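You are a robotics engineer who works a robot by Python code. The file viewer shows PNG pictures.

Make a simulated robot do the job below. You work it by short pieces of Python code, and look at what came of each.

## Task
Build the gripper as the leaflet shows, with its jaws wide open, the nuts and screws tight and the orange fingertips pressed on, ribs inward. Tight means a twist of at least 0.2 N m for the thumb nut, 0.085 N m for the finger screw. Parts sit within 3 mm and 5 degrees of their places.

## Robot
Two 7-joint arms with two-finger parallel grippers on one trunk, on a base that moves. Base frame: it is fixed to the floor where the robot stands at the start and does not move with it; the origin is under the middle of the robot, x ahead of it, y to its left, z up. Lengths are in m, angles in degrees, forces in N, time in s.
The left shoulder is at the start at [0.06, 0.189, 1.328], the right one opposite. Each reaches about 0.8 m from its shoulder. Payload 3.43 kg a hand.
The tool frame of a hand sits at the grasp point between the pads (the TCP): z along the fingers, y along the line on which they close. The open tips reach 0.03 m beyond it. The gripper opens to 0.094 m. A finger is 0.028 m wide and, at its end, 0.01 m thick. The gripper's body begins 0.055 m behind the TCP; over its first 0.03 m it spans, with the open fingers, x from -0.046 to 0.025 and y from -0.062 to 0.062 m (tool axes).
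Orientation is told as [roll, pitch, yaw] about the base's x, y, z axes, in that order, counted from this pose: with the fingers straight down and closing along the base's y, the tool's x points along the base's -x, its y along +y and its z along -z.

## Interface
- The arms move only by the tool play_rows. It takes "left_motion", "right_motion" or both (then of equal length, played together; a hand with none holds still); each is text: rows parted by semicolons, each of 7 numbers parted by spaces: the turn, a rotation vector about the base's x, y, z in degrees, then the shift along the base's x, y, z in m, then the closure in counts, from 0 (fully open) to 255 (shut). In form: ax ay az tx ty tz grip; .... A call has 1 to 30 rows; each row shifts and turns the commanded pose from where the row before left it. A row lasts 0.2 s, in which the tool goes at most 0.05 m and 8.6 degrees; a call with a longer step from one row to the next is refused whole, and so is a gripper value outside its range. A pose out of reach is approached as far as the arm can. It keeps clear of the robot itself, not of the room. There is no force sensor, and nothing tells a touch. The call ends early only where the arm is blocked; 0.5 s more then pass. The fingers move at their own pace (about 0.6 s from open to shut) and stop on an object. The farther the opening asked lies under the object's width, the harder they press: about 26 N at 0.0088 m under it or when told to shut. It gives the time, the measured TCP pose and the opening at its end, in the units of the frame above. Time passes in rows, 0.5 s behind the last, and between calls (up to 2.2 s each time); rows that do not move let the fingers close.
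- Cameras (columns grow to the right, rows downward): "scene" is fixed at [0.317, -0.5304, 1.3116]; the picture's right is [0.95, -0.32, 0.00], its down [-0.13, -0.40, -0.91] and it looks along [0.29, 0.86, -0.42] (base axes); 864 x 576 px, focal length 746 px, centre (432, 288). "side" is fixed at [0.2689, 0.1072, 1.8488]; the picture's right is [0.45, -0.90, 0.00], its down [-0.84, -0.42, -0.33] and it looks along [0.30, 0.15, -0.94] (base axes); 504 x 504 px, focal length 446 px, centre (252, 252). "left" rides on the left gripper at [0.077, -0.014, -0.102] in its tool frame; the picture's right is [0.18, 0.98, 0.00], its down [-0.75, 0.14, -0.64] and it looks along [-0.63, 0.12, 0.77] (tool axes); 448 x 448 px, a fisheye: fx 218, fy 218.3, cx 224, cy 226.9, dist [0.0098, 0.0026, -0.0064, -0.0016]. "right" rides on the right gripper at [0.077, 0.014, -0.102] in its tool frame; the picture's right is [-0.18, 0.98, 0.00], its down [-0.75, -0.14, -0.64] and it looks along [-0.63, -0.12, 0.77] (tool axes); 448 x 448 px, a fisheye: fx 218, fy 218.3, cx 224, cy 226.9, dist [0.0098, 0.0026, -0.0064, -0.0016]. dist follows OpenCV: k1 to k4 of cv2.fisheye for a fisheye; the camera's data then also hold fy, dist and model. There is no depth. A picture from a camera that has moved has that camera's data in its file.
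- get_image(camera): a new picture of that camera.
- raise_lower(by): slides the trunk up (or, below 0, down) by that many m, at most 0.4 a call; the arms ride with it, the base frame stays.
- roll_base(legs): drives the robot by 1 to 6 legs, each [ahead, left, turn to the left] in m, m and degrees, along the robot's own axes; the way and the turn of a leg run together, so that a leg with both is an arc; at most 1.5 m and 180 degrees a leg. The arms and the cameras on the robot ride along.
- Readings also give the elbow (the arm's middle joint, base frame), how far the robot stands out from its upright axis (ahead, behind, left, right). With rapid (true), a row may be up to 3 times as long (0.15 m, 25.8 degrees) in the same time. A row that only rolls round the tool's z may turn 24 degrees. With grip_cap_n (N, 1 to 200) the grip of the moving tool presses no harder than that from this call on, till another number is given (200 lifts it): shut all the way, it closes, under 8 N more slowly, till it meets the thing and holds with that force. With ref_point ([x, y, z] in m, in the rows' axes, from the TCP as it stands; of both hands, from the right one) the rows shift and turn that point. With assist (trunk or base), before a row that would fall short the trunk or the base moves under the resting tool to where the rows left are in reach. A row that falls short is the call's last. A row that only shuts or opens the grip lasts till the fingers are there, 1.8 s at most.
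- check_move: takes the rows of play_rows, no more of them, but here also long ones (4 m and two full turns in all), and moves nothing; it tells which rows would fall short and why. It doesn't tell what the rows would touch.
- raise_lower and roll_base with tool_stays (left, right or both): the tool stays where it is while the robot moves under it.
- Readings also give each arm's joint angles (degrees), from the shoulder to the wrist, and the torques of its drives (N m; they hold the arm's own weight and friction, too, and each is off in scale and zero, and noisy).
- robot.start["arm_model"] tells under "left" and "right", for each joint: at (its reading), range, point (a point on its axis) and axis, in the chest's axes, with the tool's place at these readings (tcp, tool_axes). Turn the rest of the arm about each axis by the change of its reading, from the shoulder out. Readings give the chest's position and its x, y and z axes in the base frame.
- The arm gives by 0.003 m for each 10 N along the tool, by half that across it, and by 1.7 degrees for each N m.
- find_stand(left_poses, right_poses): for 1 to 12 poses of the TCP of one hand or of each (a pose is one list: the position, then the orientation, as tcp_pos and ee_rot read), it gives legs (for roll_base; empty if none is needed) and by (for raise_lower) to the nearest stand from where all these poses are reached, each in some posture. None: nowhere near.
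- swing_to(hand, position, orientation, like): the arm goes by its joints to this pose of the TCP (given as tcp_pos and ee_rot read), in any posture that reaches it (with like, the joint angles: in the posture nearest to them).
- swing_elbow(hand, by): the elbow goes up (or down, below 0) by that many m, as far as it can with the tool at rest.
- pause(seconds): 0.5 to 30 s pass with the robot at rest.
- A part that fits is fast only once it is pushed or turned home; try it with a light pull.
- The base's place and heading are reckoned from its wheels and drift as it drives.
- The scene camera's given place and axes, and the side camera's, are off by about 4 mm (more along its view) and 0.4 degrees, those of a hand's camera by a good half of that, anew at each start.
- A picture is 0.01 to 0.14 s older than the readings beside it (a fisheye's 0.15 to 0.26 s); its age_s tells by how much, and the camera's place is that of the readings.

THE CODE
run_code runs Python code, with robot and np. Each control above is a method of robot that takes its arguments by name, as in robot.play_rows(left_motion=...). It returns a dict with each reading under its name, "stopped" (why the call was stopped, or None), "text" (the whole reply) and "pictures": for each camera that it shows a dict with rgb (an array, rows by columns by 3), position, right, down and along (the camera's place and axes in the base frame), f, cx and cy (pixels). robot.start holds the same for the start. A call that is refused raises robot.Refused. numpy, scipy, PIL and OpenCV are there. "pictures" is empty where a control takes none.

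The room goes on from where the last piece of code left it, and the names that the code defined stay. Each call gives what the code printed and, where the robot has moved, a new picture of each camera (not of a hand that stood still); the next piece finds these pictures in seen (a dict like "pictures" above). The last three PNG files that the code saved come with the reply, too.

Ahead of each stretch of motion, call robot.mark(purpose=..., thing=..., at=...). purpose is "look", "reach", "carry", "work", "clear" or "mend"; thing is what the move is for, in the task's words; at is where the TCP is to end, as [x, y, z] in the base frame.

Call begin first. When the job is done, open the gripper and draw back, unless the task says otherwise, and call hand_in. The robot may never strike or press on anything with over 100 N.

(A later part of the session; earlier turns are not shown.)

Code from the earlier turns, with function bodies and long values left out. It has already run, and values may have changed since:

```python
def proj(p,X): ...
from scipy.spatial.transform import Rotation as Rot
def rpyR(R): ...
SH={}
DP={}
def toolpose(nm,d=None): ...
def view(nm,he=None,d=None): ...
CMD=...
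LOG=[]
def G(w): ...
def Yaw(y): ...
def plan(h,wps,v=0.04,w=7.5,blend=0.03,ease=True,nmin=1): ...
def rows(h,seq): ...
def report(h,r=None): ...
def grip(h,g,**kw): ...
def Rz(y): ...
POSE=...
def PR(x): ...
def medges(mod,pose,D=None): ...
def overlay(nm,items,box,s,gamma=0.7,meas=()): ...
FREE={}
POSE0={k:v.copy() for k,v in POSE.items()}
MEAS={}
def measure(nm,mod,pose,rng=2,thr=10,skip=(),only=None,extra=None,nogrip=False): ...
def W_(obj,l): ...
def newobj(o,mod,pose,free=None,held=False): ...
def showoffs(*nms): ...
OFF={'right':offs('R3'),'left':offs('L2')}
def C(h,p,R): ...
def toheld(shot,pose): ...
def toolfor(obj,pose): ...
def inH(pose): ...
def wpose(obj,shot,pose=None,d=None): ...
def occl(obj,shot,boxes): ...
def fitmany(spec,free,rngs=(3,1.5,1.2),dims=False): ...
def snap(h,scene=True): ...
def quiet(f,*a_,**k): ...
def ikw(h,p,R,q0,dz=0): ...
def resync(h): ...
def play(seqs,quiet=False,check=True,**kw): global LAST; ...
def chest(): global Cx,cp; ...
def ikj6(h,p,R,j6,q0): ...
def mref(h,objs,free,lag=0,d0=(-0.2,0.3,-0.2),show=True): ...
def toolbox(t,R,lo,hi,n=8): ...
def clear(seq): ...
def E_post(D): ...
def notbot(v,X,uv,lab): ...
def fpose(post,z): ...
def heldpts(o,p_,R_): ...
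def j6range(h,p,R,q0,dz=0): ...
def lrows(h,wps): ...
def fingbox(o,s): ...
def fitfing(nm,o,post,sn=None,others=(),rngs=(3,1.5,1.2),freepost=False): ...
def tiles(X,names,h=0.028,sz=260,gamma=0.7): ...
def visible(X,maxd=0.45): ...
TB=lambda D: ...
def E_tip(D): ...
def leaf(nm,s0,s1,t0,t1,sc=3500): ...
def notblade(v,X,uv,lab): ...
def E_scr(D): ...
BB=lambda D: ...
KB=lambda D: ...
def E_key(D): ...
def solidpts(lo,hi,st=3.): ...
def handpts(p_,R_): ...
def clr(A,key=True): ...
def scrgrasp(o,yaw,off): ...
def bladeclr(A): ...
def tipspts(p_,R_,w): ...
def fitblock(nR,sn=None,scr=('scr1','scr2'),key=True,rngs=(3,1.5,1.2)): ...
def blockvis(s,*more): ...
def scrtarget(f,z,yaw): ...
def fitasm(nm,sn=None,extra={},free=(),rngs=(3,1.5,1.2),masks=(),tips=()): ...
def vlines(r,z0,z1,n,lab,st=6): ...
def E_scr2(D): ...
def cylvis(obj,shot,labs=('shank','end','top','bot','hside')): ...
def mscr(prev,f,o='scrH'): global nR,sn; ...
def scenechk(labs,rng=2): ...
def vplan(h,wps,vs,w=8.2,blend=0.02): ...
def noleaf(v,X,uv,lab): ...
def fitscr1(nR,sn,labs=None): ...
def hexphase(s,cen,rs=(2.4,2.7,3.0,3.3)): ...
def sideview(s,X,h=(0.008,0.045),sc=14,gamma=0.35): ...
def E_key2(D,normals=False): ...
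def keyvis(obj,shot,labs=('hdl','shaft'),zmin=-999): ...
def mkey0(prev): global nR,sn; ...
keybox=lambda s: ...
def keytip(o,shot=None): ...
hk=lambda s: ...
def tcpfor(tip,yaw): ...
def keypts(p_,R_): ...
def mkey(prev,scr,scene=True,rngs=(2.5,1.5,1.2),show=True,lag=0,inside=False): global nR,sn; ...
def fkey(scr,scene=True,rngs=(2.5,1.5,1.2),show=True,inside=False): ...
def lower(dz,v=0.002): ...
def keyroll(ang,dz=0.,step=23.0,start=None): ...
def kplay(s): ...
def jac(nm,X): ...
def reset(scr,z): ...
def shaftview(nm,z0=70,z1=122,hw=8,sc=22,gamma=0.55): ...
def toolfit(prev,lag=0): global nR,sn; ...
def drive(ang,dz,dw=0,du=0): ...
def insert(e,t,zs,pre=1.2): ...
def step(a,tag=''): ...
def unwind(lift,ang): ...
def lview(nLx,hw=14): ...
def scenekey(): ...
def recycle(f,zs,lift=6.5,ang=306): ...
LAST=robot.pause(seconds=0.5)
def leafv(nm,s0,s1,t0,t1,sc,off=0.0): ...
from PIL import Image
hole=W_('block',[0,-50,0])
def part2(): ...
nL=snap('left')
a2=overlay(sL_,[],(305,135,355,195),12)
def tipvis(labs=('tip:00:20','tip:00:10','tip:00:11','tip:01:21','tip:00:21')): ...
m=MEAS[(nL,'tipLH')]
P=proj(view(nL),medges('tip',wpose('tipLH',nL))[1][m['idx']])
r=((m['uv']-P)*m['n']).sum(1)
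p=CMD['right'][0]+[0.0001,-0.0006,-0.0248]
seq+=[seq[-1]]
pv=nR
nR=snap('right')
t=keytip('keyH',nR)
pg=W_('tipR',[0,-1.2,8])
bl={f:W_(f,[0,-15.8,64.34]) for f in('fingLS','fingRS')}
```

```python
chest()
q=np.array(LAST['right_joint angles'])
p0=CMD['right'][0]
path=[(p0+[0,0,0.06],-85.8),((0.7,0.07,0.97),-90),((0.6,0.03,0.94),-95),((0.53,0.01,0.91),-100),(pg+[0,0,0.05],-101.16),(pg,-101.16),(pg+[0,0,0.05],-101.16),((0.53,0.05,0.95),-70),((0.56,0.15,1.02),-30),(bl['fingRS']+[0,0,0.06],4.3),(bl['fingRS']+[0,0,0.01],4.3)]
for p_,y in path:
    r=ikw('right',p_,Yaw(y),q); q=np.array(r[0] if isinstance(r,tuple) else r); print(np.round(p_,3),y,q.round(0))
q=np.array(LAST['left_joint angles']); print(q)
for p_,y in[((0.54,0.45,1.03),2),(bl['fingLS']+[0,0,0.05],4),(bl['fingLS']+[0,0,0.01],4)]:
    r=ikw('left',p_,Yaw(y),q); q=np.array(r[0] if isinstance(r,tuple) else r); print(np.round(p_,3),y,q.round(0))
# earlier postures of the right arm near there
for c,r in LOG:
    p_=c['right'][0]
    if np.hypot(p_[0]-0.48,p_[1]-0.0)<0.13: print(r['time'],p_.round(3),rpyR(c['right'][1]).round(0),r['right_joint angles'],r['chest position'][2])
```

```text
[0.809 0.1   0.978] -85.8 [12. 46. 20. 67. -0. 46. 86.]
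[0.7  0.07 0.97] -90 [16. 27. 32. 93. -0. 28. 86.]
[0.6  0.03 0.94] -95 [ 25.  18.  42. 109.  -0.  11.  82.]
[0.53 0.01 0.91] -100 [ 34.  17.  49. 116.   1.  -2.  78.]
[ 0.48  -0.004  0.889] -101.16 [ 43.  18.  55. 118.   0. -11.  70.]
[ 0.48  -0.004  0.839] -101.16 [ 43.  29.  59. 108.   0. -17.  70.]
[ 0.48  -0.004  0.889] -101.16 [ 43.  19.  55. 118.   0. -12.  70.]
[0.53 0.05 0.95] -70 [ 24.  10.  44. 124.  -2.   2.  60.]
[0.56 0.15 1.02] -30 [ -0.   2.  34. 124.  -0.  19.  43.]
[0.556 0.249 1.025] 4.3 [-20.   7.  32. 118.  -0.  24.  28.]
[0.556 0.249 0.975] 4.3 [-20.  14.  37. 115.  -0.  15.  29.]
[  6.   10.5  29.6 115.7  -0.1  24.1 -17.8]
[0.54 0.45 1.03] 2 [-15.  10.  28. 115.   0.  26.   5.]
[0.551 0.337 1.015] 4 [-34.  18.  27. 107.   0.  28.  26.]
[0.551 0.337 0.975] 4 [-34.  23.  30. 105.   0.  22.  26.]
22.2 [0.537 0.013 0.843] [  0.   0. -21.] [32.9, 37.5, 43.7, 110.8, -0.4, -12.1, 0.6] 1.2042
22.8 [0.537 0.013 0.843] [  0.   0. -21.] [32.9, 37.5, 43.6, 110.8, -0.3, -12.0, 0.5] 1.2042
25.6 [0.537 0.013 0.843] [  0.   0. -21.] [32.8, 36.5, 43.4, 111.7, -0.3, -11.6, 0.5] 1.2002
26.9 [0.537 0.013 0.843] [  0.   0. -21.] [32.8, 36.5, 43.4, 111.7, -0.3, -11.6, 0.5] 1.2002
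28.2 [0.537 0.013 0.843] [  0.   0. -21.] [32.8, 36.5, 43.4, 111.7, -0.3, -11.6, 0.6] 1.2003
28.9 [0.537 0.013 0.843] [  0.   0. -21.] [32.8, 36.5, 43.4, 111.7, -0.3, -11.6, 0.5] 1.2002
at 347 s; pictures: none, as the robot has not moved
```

```python
print([k for k in SH if k[0]=='L' and 66<=int(k[1:])<=80])
print(POSE['tipL'].round(2), toheld('L70',POSE['tipL']).round(2), toheld('L68',POSE['tipL']).round(2))
for nm in('L68','L70'):
    m=measure(nm,'tip',POSE['tipL'],rng=1.5,thr=6,extra=tipvis(('tip:00:20','tip:00:10','tip:00:11','tip:01:21','tip:00:21','tip:10:21','tip:11:21')),nogrip=True)
    P=proj(view(nm),medges('tip',POSE['tipL'])[1][m['idx']]); r=((m['uv']-P)*m['n']).sum(1); print(nm)
    for l in sorted(set(m['lab'])): print(l,(r[m['lab']==l]).round(2),m['n'][m['lab']==l][0].round(2))
a=overlay('L70',[('tip',POSE['tipL'])],(195,160,255,235),10); b=overlay(nL,[('tip',wpose('tipLH',nL,pose=toheld('L70',POSE['tipL'])))],(195,160,255,235),10)
Image.fromarray(np.hstack([a,b])).save('c.png')
```

```text
['L66', 'L67', 'L68', 'L70', 'L72', 'L74', 'L79']
[ 657.92  439.81  832.04    0.      0.   -120.61] [ 0.16  1.26 -7.97  0.06  0.16 -0.39] [  0.1    0.49 -44.1    0.02   0.16  -0.29]
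L68
tip:00:10 [ 0.17 -0.25  0.79  0.81  0.95  1.21  1.23  1.12] [-0.99 -0.11]
tip:00:11 [ 0.26 -0.07  0.33  0.03  0.1   0.26  0.35  0.38] [-0.99  0.11]
tip:00:20 [ 0.1   0.27 -0.17 -0.01 -0.43] [-0.17  0.99]
tip:00:21 [-0.1   0.83] [-0.17  0.99]
tip:01:21 [ 0.09 -0.01 -0.   -0.09 -0.27] [-0.16  0.99]
tip:10:21 [0.87 0.98 0.54 0.63 0.21 0.36] [-0.98 -0.18]
tip:11:21 [ 0.35  0.34 -0.16 -0.19 -0.15 -0.07] [-0.97 -0.24]
L70
tip:00:10 [0.55 1.33 1.43 1.3  1.19 1.32 1.7  1.45] [-1.  -0.1]
tip:00:11 [0.34 0.29 0.44 0.52 0.48 0.14 0.2  0.48] [-0.99  0.11]
tip:00:20 [-0.36  0.99 -0.19 -0.48 -0.35] [-0.17  0.99]
tip:00:21 [0.41 0.58 0.31 0.32 0.41] [-0.16  0.99]
tip:01:21 [ 0.38  0.17  0.16 -0.09 -0.29] [-0.15  0.99]
tip:10:21 [ 1.17  1.05  0.92  0.62  0.58 -0.19] [-0.98 -0.19]
tip:11:21 [ 0.09  0.09 -0.03 -0.09 -0.15 -0.28] [-0.96 -0.27]
at 347 s; pictures: c.png
```

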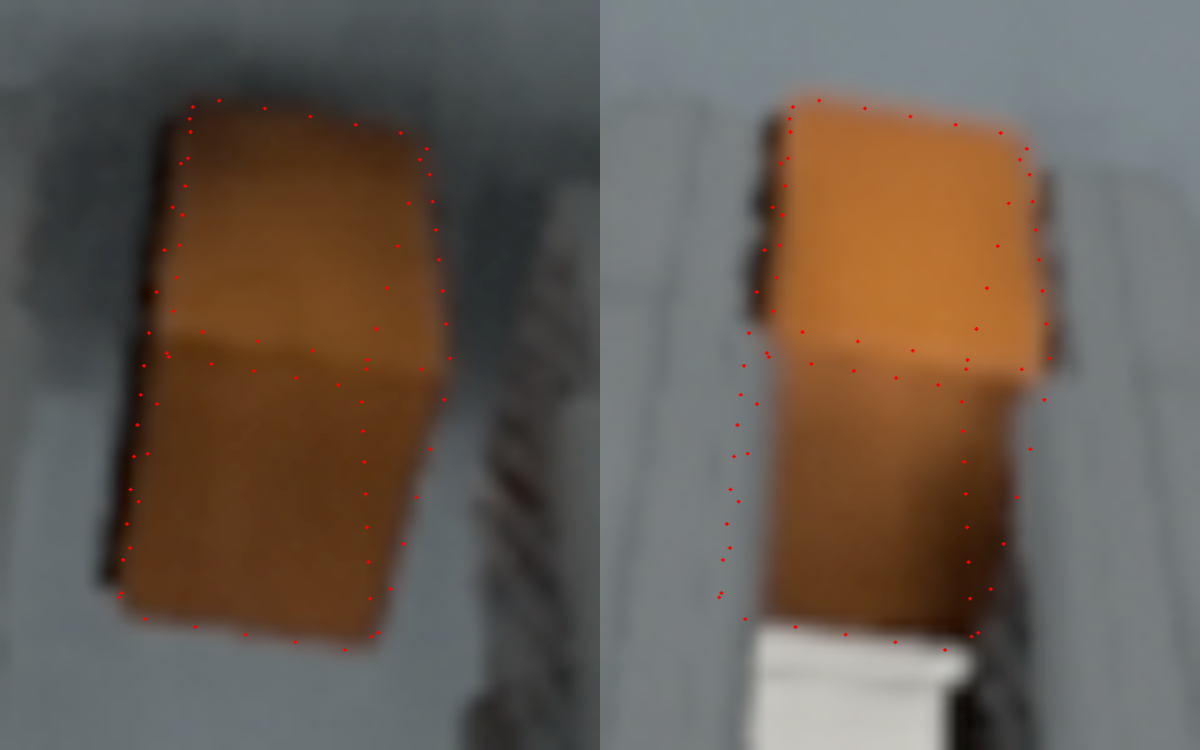

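```python
POSE['tipLH']=np.array([0.25,1.2,-7.95,0,0.4,0]); POSE0['tipLH']=POSE['tipLH'].copy()
TH=31.6
def tiptarget(f,gap,yaw,dw=0.6,du=0):
    """pose of the tip (top face) with its lower rim gap mm above the blade's top"""
    b=W_(f,[du,-15.8+dw,64.34])*1e3
    return np.r_[b[0],b[1],b[2]+gap+TH,0,0,yaw]
pl,Rl=C('left',*toolfor('tipLH',tiptarget('fingLS',6,4.1))); print(pl,rpyR(Rl))
OFF['right']=(np.array([-0.0007,0.001,-0.003]),np.eye(3))
hovR=pg+[0,0,0.036]-OFF['right'][0]
robot.mark(purpose='clear',thing='hex key, left in its block',at=[float(x) for x in CMD['right'][0]+[0,0,0.06]])
grip('right',G(0.034))
p0=CMD['right'][0].copy()
sR_=vplan('right',[(p0+[0,0,0.06],None,None),((0.72,0.07,0.98),Yaw(-90),None),(hovR+[0.012,0.003,0.035],Yaw(-101.16),None),(hovR,Yaw(-101.16),None)],[0.025,0.046,0.046,0.02],blend=0.015)
sL2=vplan('left',[(pl+[0,0.03,0.014],Rl,None),(pl+[0,0,0.008],Rl,None),(pl,Rl,None)],[0.03,0.015,0.005],blend=0.015)
print(len(sR_),len(sL2))
for q,R,g in sR_[:8]:
    A=np.concatenate([handpts(q,R),tipspts(q,R,34)]); print(q.round(4),clr(A))
n=max(len(sR_),len(sL2)); sL2=[tuple(CMD['left'])]*(n-len(sL2))+sL2
for q,R,g in sL2[-7:]: print(q.round(4))
a_,_=rows('right',sR_+[sR_[-1]]*(n-len(sR_))); b_,_=rows('left',sL2); print(robot.check_move(right_motion=a_,left_motion=b_)['text'])
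```

```text
[0.5502 0.3374 1.0107] [-0.  -0.4  3.8]
right t 347.7 cmd [0.8085 0.0998 0.918 ] [  0.    0.  -85.8] | read-cmd mm [ 0.4  3.  -3.6] fk-cmd [-1.8  2.7 -2.4] rot [-0.11  0.19 -0.3 ] open 0.0335 
   q [11.4, 53.7, 21.7, 64.1, -0.2, 40.6, 87.1] tq [1.0, -16.14, -8.13, -4.87, 0.0, -0.18, -0.08] chest [0.2175, 0.2684, 1.2036] stopped None
13 12
[0.8085 0.0998 0.9324] (np.float64(51.2), np.float64(0.0))
[0.8085 0.0998 0.9565] (np.float64(59.3), np.float64(9.0))
[0.8002 0.097  0.9773] (np.float64(74.1), np.float64(18.7))
[0.7618 0.0841 0.979 ] (np.float64(106.7), np.float64(23.4))
[0.7199 0.07   0.9789] (np.float64(142.2), np.float64(57.5))
[0.6791 0.057  0.9679] (np.float64(171.7), np.float64(95.5))
[0.6385 0.0441 0.9559] (np.float64(200.7), np.float64(136.2))
[0.5978 0.0312 0.9438] (np.float64(229.9), np.float64(171.1))
[0.5438 0.4084 1.0237]
[0.548  0.3816 1.0243]
[0.5499 0.3636 1.0235]
[0.5502 0.3474 1.0205]
[0.5502 0.3389 1.0171]
[0.5502 0.3374 1.0129]
[0.5502 0.3374 1.0107]
every row is in reach
at 348 s; pictures: scene, right, side
```

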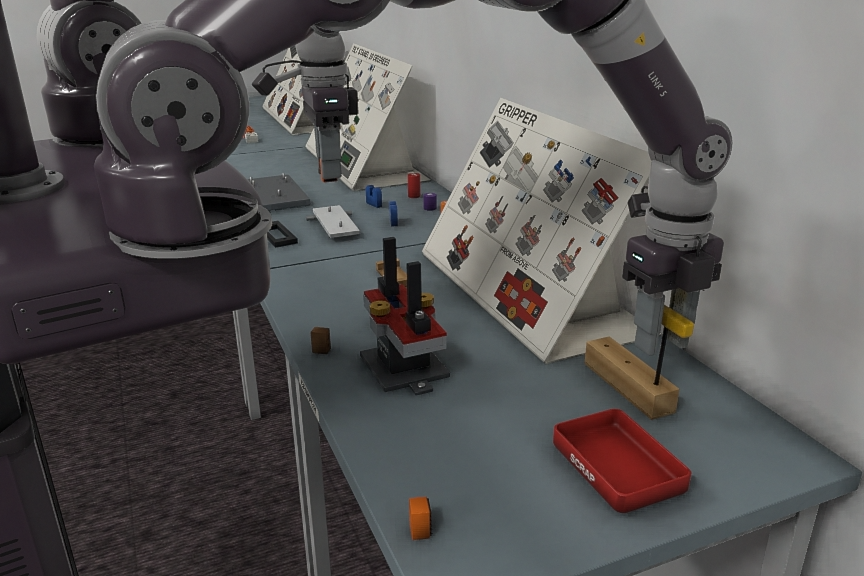

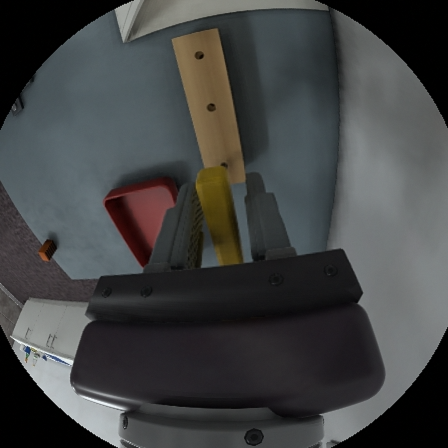

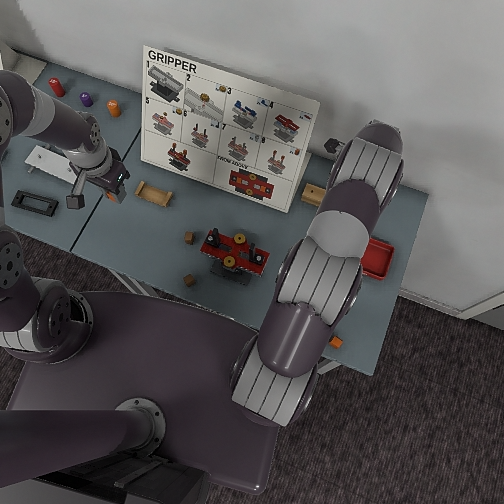

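```python
robot.mark(purpose='carry',thing='left orange fingertip to the left finger; right hand to the other orange fingertip',at=[float(x) for x in pl])
play({'right':sR_+[sR_[-1]]*2,'left':sL2+[sL2[-1]]*2})
nL=snap('left'); toolpose(nL); DP[nL]=np.zeros(6); sn='S'+nL[1:]
nR=snap('right',scene=False); toolpose(nR); DP[nR]=np.zeros(6); print(nL,nR)
a=overlay(nL,[('tip',wpose('tipLH',nL)),('finger',POSE['fingLS']),('finger',POSE['fingRS'])],(140,70,290,240),5); a2=overlay(nL,[],(140,70,290,240),5)
Image.fromarray(np.hstack([a,a2])).save('c.png')
```

```text
right t 351.7 cmd [ 0.481  -0.005   0.8779] [   0.      0.   -101.16] | read-cmd mm [-0.7  0.1 -3.4] fk-cmd [-0.7  0.7 -4.8] rot [-0.04 -0.2  -0.04] open 0.0335 
   q [43.1, 23.4, 56.7, 114.3, -0.2, -14.6, 70.6] tq [0.94, -8.01, -3.83, -0.32, -0.05, -0.12, -0.05] chest [0.2174, 0.2669, 1.2101] stopped None
left t 351.7 cmd [0.5502 0.3374 1.0107] [-0.  -0.4  3.8] | read-cmd mm [ 1.5 -1.5  0. ] fk-cmd [ 0.6 -2.2  0. ] rot [0.09 0.11 0.2 ] open 0.0179 
   q [-34.4, 18.7, 28.3, 107.1, -0.5, 25.6, 26.6] tq [-0.53, -9.53, -8.14, -3.02, -0.24, 0.08, -0.06] chest [0.2174, 0.2669, 1.2101] stopped None
L147 R148
Traceback (most recent call last):
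  File "code184", line 5, in <module>
    a=overlay(nL,[('tip',wpose('tipLH',nL)),('finger',POSE['fingLS']),('finger',POSE['fingRS'])],(140,70,290,240),5); a2=overlay(nL,[],(140,70,290,240),5)
  File "code14", line 84, in overlay
    for it in items: dr(proj(v,medges(*it)[1] if isinstance(it,tuple) else np.atleast_2d(it)),(255,0,0),1.3)
                               ~~~~~~^^^^^
  File "code14", line 52, in medges
    E=MOD[mod][0](D or DIM); R=PR(pose)
  File "code51", line 29, in E_fing
    b_=FB(D); return boxE(*b_['foot'],'foot',nn=(6,8,4))+boxE(*b_['blade'],'blade',nn=(4,3,12))+[circ([0,0,0],D['f_hole'],10,'hole')]
                                                                                                 ~~~~^^^^^^^^^^^^^^^^^^^^^^^^^^^^^^^
TypeError: 'numpy.ndarray' object is not callable
at 352 s; pictures: scene, right, left, side
```

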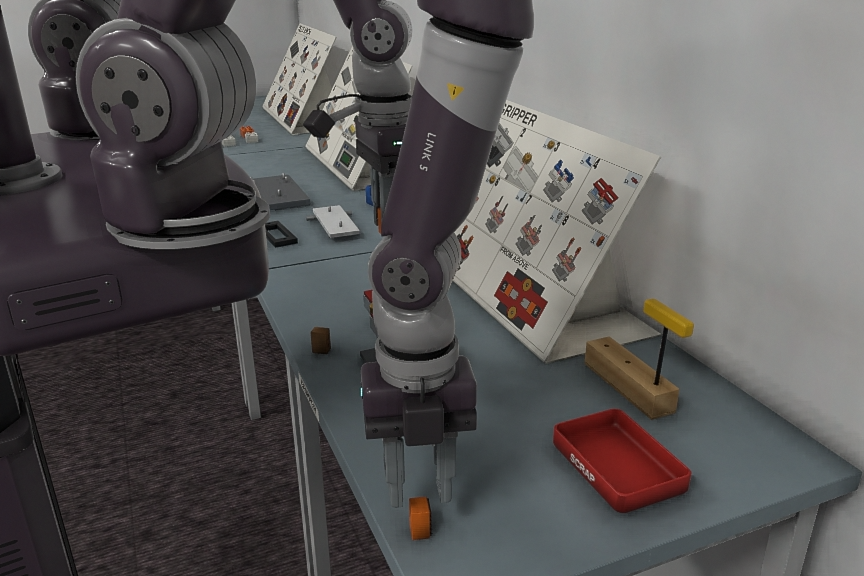

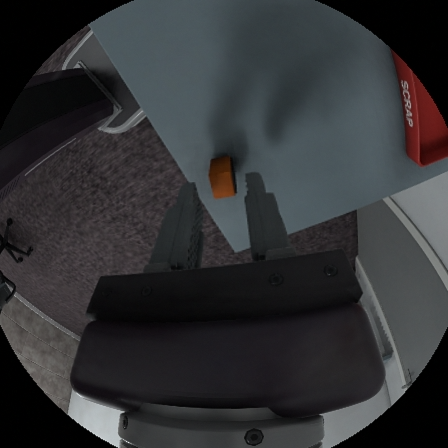

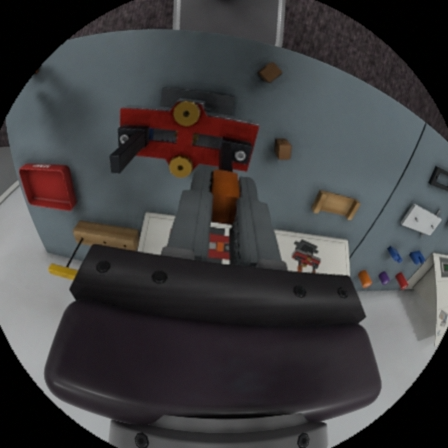

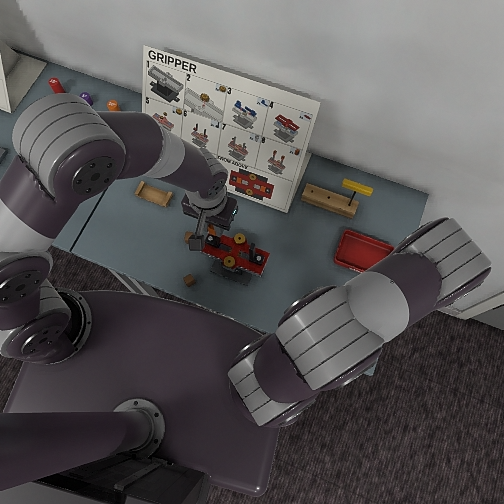

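```python
import linecache,types,re
src=None
for k,v in linecache.cache.items():
    if k.startswith('code') and len(v)>2:
        L=v[2]
        for i,l in enumerate(L):
            if l.startswith('def circ(') or l.startswith('circ=lambda'): 
                j=i+1
                while j<len(L) and L[j].startswith(' '): j+=1
                src=''.join(L[i:j]); print(k,src)
mine=['hole','a','a2','b','b2','m','P','r','t','q','n','bl','pg','pl','Rl','Rk','hov','sR_','sL_','sL2','TH','tipk','p0','s1','seq','pv','circ','path','sv','txt','prev','d','A','K','R','g','p','l','f','o','c','y','L','k','v','i','j','src']
import dis
def gl(code):
    s={i.argval for i in dis.get_instructions(code) if i.opname in('LOAD_GLOBAL','LOAD_NAME')}
    for c_ in code.co_consts:
        if isinstance(c_,types.CodeType): s|=gl(c_)
    return s
for nm_,fn in list(globals().items()):
    if isinstance(fn,types.FunctionType) and fn.__code__.co_filename.startswith('code'):
        u=gl(fn.__code__)&set(mine)
        if u: print(nm_,u)
```

```text
code14 def circ(c_,r,n,lab,a0=0,a1=360):
    t=np.radians(a0+(a1-a0)*(np.arange(n)+.5)/n); return (lab,np.array(c_,float)+r*np.stack([np.cos(t),np.sin(t),0*t],1),np.stack([-np.sin(t),np.cos(t),0*t],1))

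E_rack {'circ'}
E_cover {'circ'}
E_scr {'circ'}
E_pin {'circ'}
E_hin {'circ'}
_E_rack0 {'circ'}
E_nut {'circ'}
E_fing {'circ'}
studs {'circ'}
E_post {'circ'}
E_scr2 {'circ'}
E_key2 {'circ'}
part2 {'hov', 'Rk'}
tiptarget {'TH'}
at 352 s; pictures: none, as the robot has not moved
```

```python
exec(src)
a=overlay(nR,[('tip',POSE['tipR'])],(190,140,260,215),10); a2=overlay(nR,[],(190,140,260,215),10)
Image.fromarray(np.hstack([a,a2])).save('b.png')
a=overlay(nL,[('tip',wpose('tipLH',nL)),('finger',POSE['fingLS']),('finger',POSE['fingRS'])],(100,80,280,240),5); a2=overlay(nL,[],(100,80,280,240),5,gamma=0.5)
Image.fromarray(np.hstack([a,a2])).save('c.png')
print(toheld(nR,POSE['tipR']).round(2))
```

```text
[  -0.44   -1.49  -42.84    0.14    0.04 -179.98]
at 352 s; pictures: b.png, c.png
```

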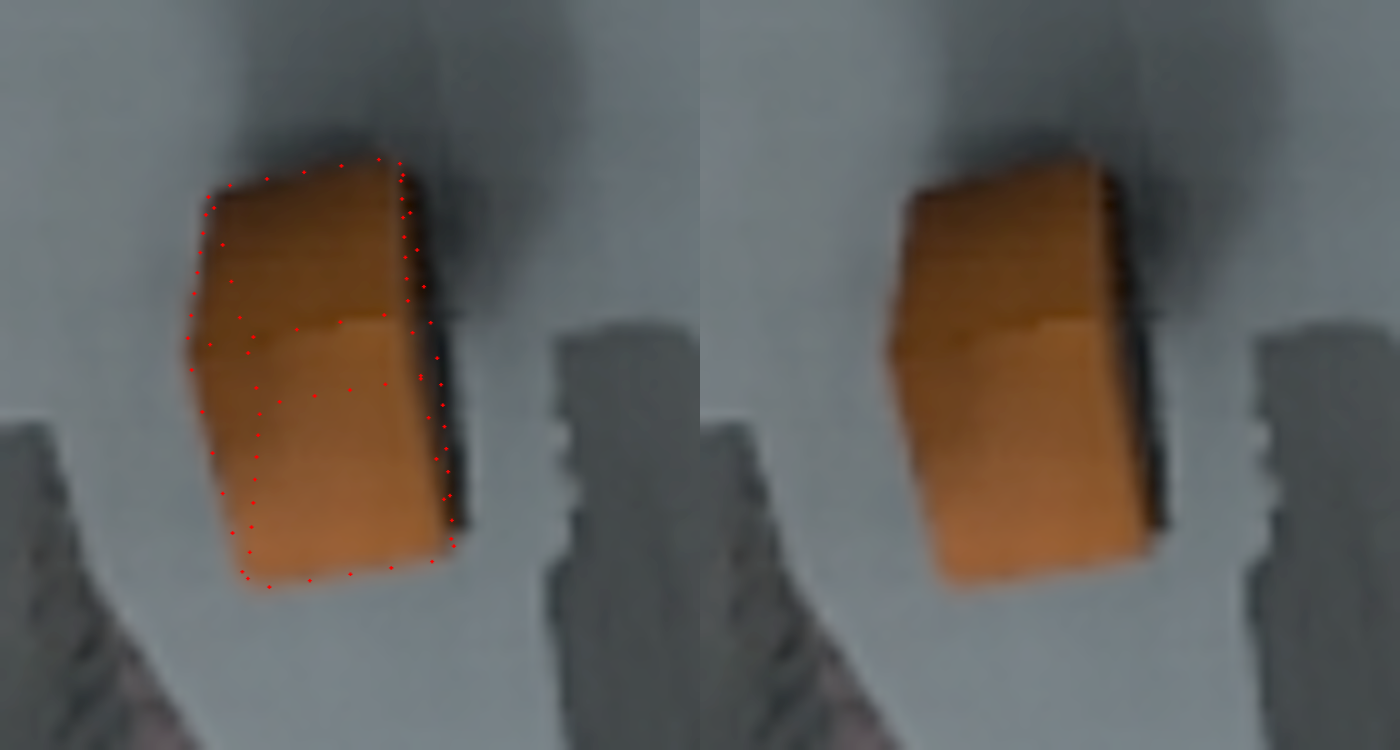

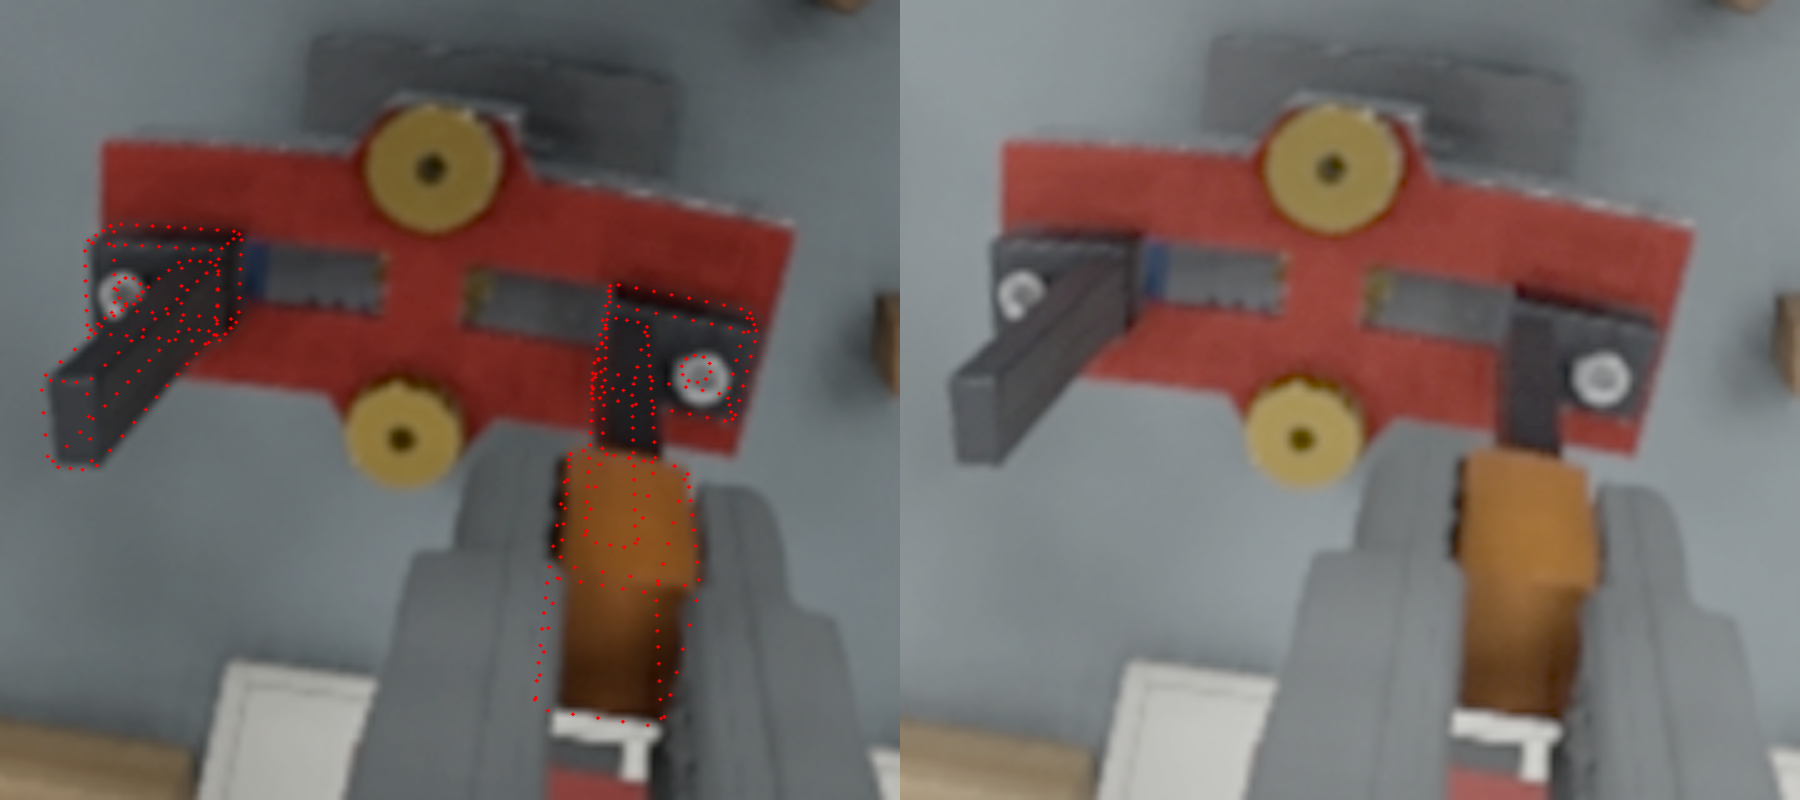

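```python
SH[nR]['sig']=1.5
tvR=tipvis(('tip:01:20','tip:01:11','tip:00:21','tip:11:21','tip:01:21','tip:10:21','tip:01:10'))
POSE0['tipR']=POSE['tipR'].copy(); FREE['tipR']=[2,2,0.5,0,0,3]
fitmany({(nR,'tipR'):dict(extra=tvR,nogrip=True,thr=6)},['tipR'],(2,1.5,1.2)); showoffs(nR)
m=MEAS[(nR,'tipR')]; P=proj(view(nR),medges('tip',POSE['tipR'])[1][m['idx']]); r=((m['uv']-P)*m['n']).sum(1)
for l in sorted(set(m['lab'])): print(l,(r[m['lab']==l]).round(2),m['n'][m['lab']==l][0].round(2))
h_=toheld(nR,POSE['tipR']); print(h_.round(2))
```

```text
DP {'R148': [0.09, 0.07, 0.33, -0.01, 0.01, 0.0]}
tipR [478.9   -3.94 830.79   0.     0.    77.77] sd [1.04 1.07 0.47 0.67]
{('R148', 'tipR'): (42, 0.19)}
R148 seen-cmd mm [-0.52  0.56 -3.82] [ 0.01 -0.14 -0.02]
tip:00:21 [ 0.42  0.02  0.09 -0.06  0.2 ] [-0.14 -0.99]
tip:01:10 [-0.13 -0.04 -0.    0.05  0.12 -0.01 -0.23 -0.36] [-1.    0.06]
tip:01:11 [-0.19  0.28  0.12 -0.03 -0.26 -0.38 -0.05 -0.08] [-0.99 -0.15]
tip:01:20 [ 0.95 -0.    0.18  0.11 -0.25] [-0.15 -0.99]
tip:01:21 [-0.18  0.04 -0.21 -1.41] [-0.14 -0.99]
tip:10:21 [-0.56  0.1  -0.25  0.07 -0.35 -0.42] [ 0.99 -0.16]
tip:11:21 [ 0.23 -0.01 -0.08 -0.03 -0.12 -0.15] [ 0.97 -0.22]
[ -0.13  -1.76 -43.23   0.14   0.04 178.96]
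at 352 s; pictures: none, as the robot has not moved
```

```python
Rg=Yaw(-102.1); p=CMD['right'][0]+Rz(-101.16)@np.array([-0.13,-0.5,-35.0])*1e-3
robot.mark(purpose='reach',thing='right orange fingertip',at=[float(x) for x in p])
seq=plan('right',[(p,Rg,None)],v=0.012); seq+=[seq[-1]]
play({'right':seq})
pv=nR; nR=snap('right'); toolpose(nR); DP[nR]=DP[pv].copy(); SH[nR]['sig']=1.5
fitmany({(nR,'tipR'):dict(extra=tvR,nogrip=True,thr=6)},['tipR'],(2,1.5,1.2)); showoffs(nR)
h_=toheld(nR,POSE['tipR']); print(h_.round(2))
a=overlay(nR,[('tip',POSE['tipR'])],(180,150,270,245),8); a2=overlay(nR,[],(180,150,270,245),8)
Image.fromarray(np.hstack([a,a2])).save('b.png')
```

```text
right t 353.0 cmd [ 0.4805 -0.0048  0.8429] [   0.     0.  -102.1] | read-cmd mm [-0.1  3.1 -5.4] fk-cmd [-1.7  1.5 -5.4] rot [ 0.14  0.17 -0.1 ] open 0.0335 
   q [43.1, 31.0, 59.2, 107.5, -0.2, -17.5, 71.6] tq [0.9, -8.97, -3.16, 0.29, -0.08, -0.22, -0.02] chest [0.2176, 0.2668, 1.2101] stopped None
DP {'R149': [-0.01, -0.23, 1.1, -0.0, 0.02, 0.0]}
tipR [479.17  -3.11 830.66   0.     0.    77.75] sd [1.04 1.06 0.47 0.62]
{('R149', 'tipR'): (41, 0.35)}
R149 seen-cmd mm [-0.72  1.64 -4.03] [ 0.19  0.19 -0.13]
[  0.15  -0.61  -8.16  -0.22   0.14 179.98]
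at 353 s; pictures: scene, right, side, b.png
```

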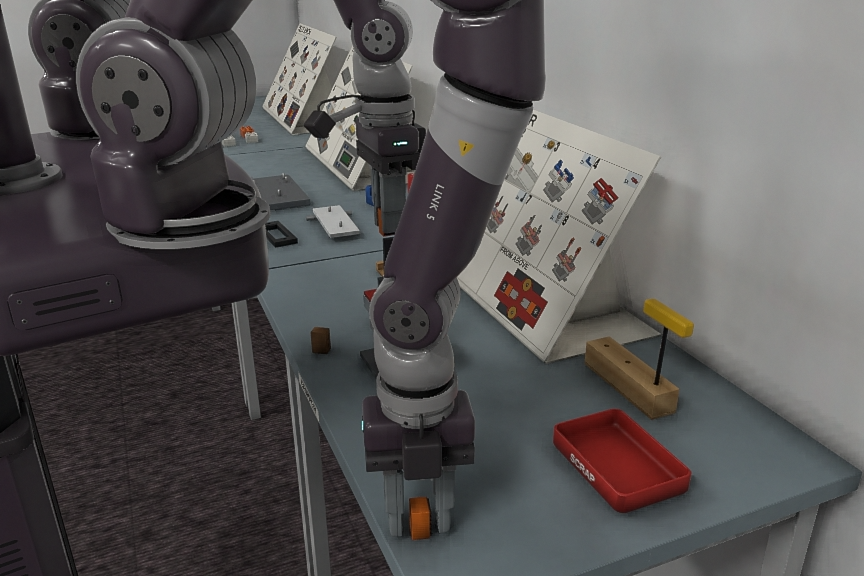

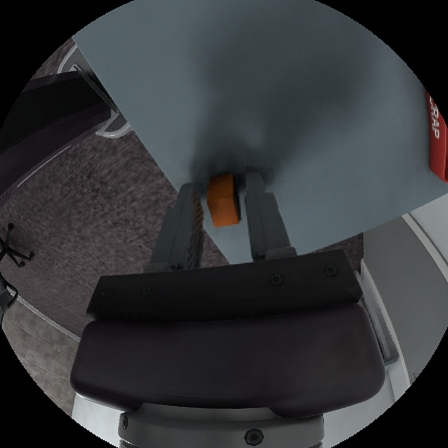

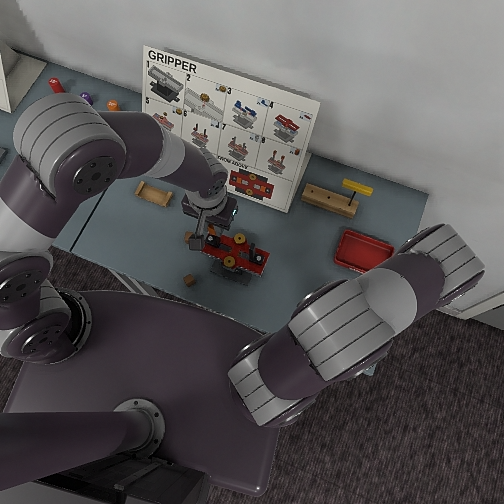

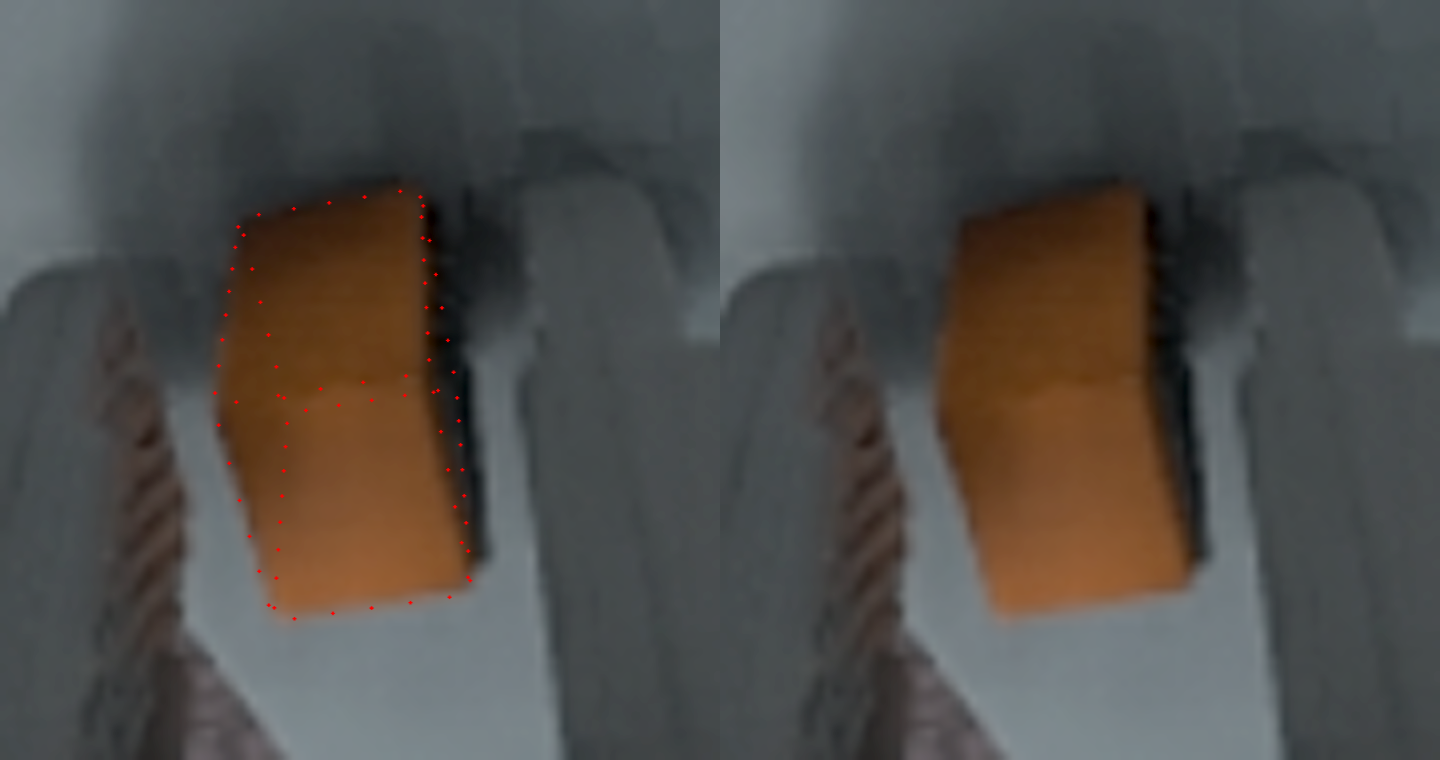

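```python
robot.mark(purpose='reach',thing='right orange fingertip',at=[float(x) for x in CMD['right'][0]])
grip('right',255)
assert 0.016<LAST['right_opening']<0.021
p0=CMD['right'][0].copy(); pw=np.array([0.615,0.11,1.025])
seq=vplan('right',[(p0+[0,0,0.03],None,None),((0.56,0.03,0.93),Yaw(-95),None),(pw,Yaw(-60),None)],[0.02,0.04,0.04],blend=0.02); seq+=[seq[-1]]*2
robot.mark(purpose='carry',thing='right orange fingertip toward the right finger',at=[float(x) for x in pw])
play({'right':seq}); report('left')
nR=snap('right',scene=False); toolpose(nR); DP[nR]=np.zeros(6); SH[nR]['sig']=1.5
newobj('tipRH','tip',[0.15,-1.2,-8.1,0,0,180],[0.5,1,0.5,0.3,0.4,0.3],held=True)
a=overlay(nR,[('tip',wpose('tipRH',nR))],(180,150,270,245),8); a2=overlay(nR,[],(180,150,270,245),8)
Image.fromarray(np.hstack([a,a2])).save('b.png')
```

```text
right t 354.2 cmd [ 0.4805 -0.0048  0.8429] [   0.     0.  -102.1] | read-cmd mm [ 0.3  3.2 -5.3] fk-cmd [-0.5  1.1 -5.3] rot [0.14 0.17 0.  ] open 0.018 
   q [43.0, 31.0, 59.1, 107.4, -0.2, -17.4, 71.7] tq [0.69, -8.69, -3.41, 0.07, 0.03, -0.15, -0.01] chest [0.2175, 0.2668, 1.2101] stopped None
right t 356.7 cmd [0.615 0.11  1.025] [  0.   0. -60.] | read-cmd mm [-1.4  1.3 -4.2] fk-cmd [-0.8  0.6 -2.8] rot [-0.1   0.17  0.  ] open 0.018 
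   q [8.9, 10.2, 32.5, 114.0, -0.1, 23.4, 63.5] tq [1.25, -8.8, -5.85, -3.46, -0.08, -0.19, -0.02] chest [0.2175, 0.2661, 1.2126] stopped None
left t 356.7 cmd [0.5502 0.3374 1.0107] [-0.  -0.4  3.8] | read-cmd mm [ 0.9 -1.7  0.4] fk-cmd [-0.  -2.8  1.7] rot [0.09 0.11 0.2 ] open 0.0179 
   q [-34.4, 18.1, 29.5, 106.4, -0.5, 25.8, 26.6] tq [-0.76, -9.85, -8.08, -2.61, -0.2, 0.01, -0.05] chest [0.2175, 0.2661, 1.2126] stopped None
at 357 s; pictures: scene, right, side, b.png
```

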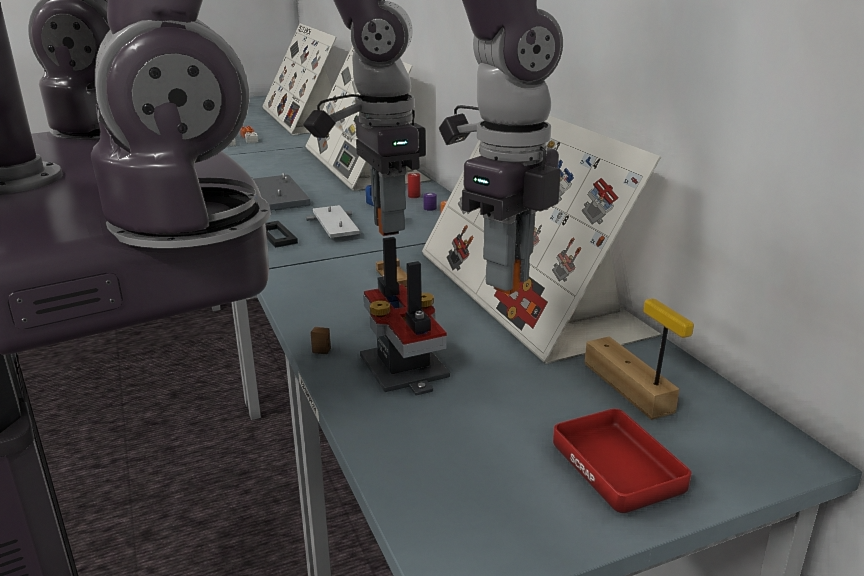

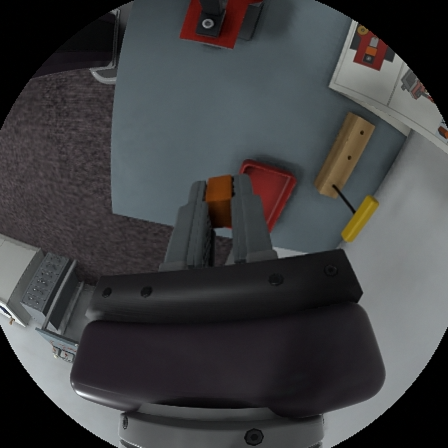

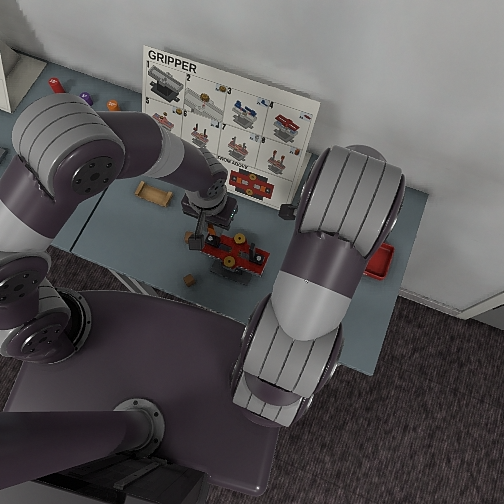

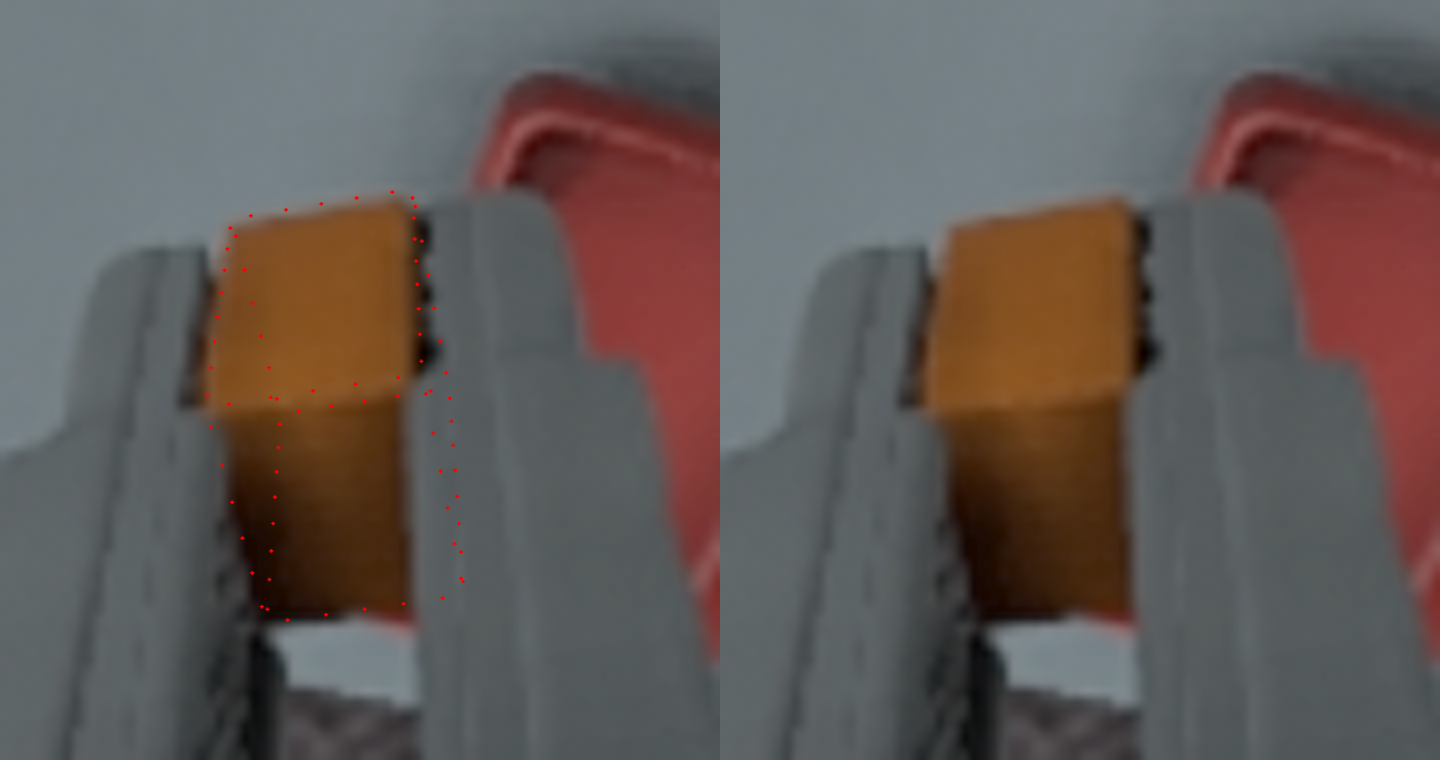

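```python
tipbox=lambda o,s:occl(o,s,[([-11.5,-11,-32.3],[11.5,8.5,0.5])])
def tipfit(h,o,f,prev=None,new=True,nm=None):
    if new: nm=snap(h); toolpose(nm); DP[nm]=np.zeros(6) if prev is None else np.r_[DP[prev][:3]*0.5,0,0,0]
    for x in('fingLS','fingRS'): POSE0[x]=POSE[x].copy(); FREE[x]=[0.15,0.5,0.01,0.1,0.1,0.2]
    ms=[tipbox(o,nm)]+[tipbox(x,nm) for x in PLACED]+[occl(x,nm,[([-5.5,-5.5,-7],[5.5,5.5,0.5])]) for x in('sR','sL')]
    quiet(lambda:fitasm(nm,free=['fingLS','fingRS'],rngs=(3,1.5,1.2),masks=ms)); showoffs(nm)
    x=wpose(o,nm); c_=x[:3]+PR(x)@[0,-0.6,-TH]; L=PR(POSE[f]).T@(c_-POSE[f][:3])-[0,-15.8,64.34]
    print(nm,'rim centre from blade top (finger axes)',L.round(2),'rot',Rot.from_matrix(PR(POSE[f]).T@PR(x)).as_euler('xyz',degrees=True).round(2),'fingers',inH(POSE['fingLS']).round(2),inH(POSE['fingRS']).round(2))
    return nm,L
PLACED=[]
nL,Ld=tipfit('left','tipLH','fingLS'); sn='S'+nL[1:]
print({k[1]:(len(MEAS[k]['idx'])) for k in MEAS if k[0]==nL})
a=overlay(nL,[('tip',wpose('tipLH',nL)),('finger',POSE['fingLS']),('finger',POSE['fingRS'])],(190,120,270,200),10); a2=overlay(nL,[],(190,120,270,200),10,gamma=0.5)
Image.fromarray(np.hstack([a,a2])).save('c.png')
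a=overlay(sn,[('tip',wpose('tipLH',sn)),('finger',POSE['fingLS'])],(365,195,415,265),14); a2=overlay(sn,[],(365,195,415,265),14,gamma=0.6)
Image.fromarray(np.hstack([a,a2])).save('b.png')
```

```text
L151 seen-cmd mm [ 0.24 -1.57  1.55] [0.14 0.12 0.21]
L151 rim centre from blade top (finger axes) [-0.03 -0.21  7.85] rot [0.14 0.13 0.2 ] fingers [ 1.13 59.84 23.72  0.01 -0.02 -0.47] [  -0.28  -59.92   23.72   -0.18    0.07 -179.95]
{'coverS': 80, 'stand': 29, 'nutA': 32, 'nutB': 33, 'fingLS': 31, 'fingRS': 45}
at 357 s; pictures: c.png, b.png
```

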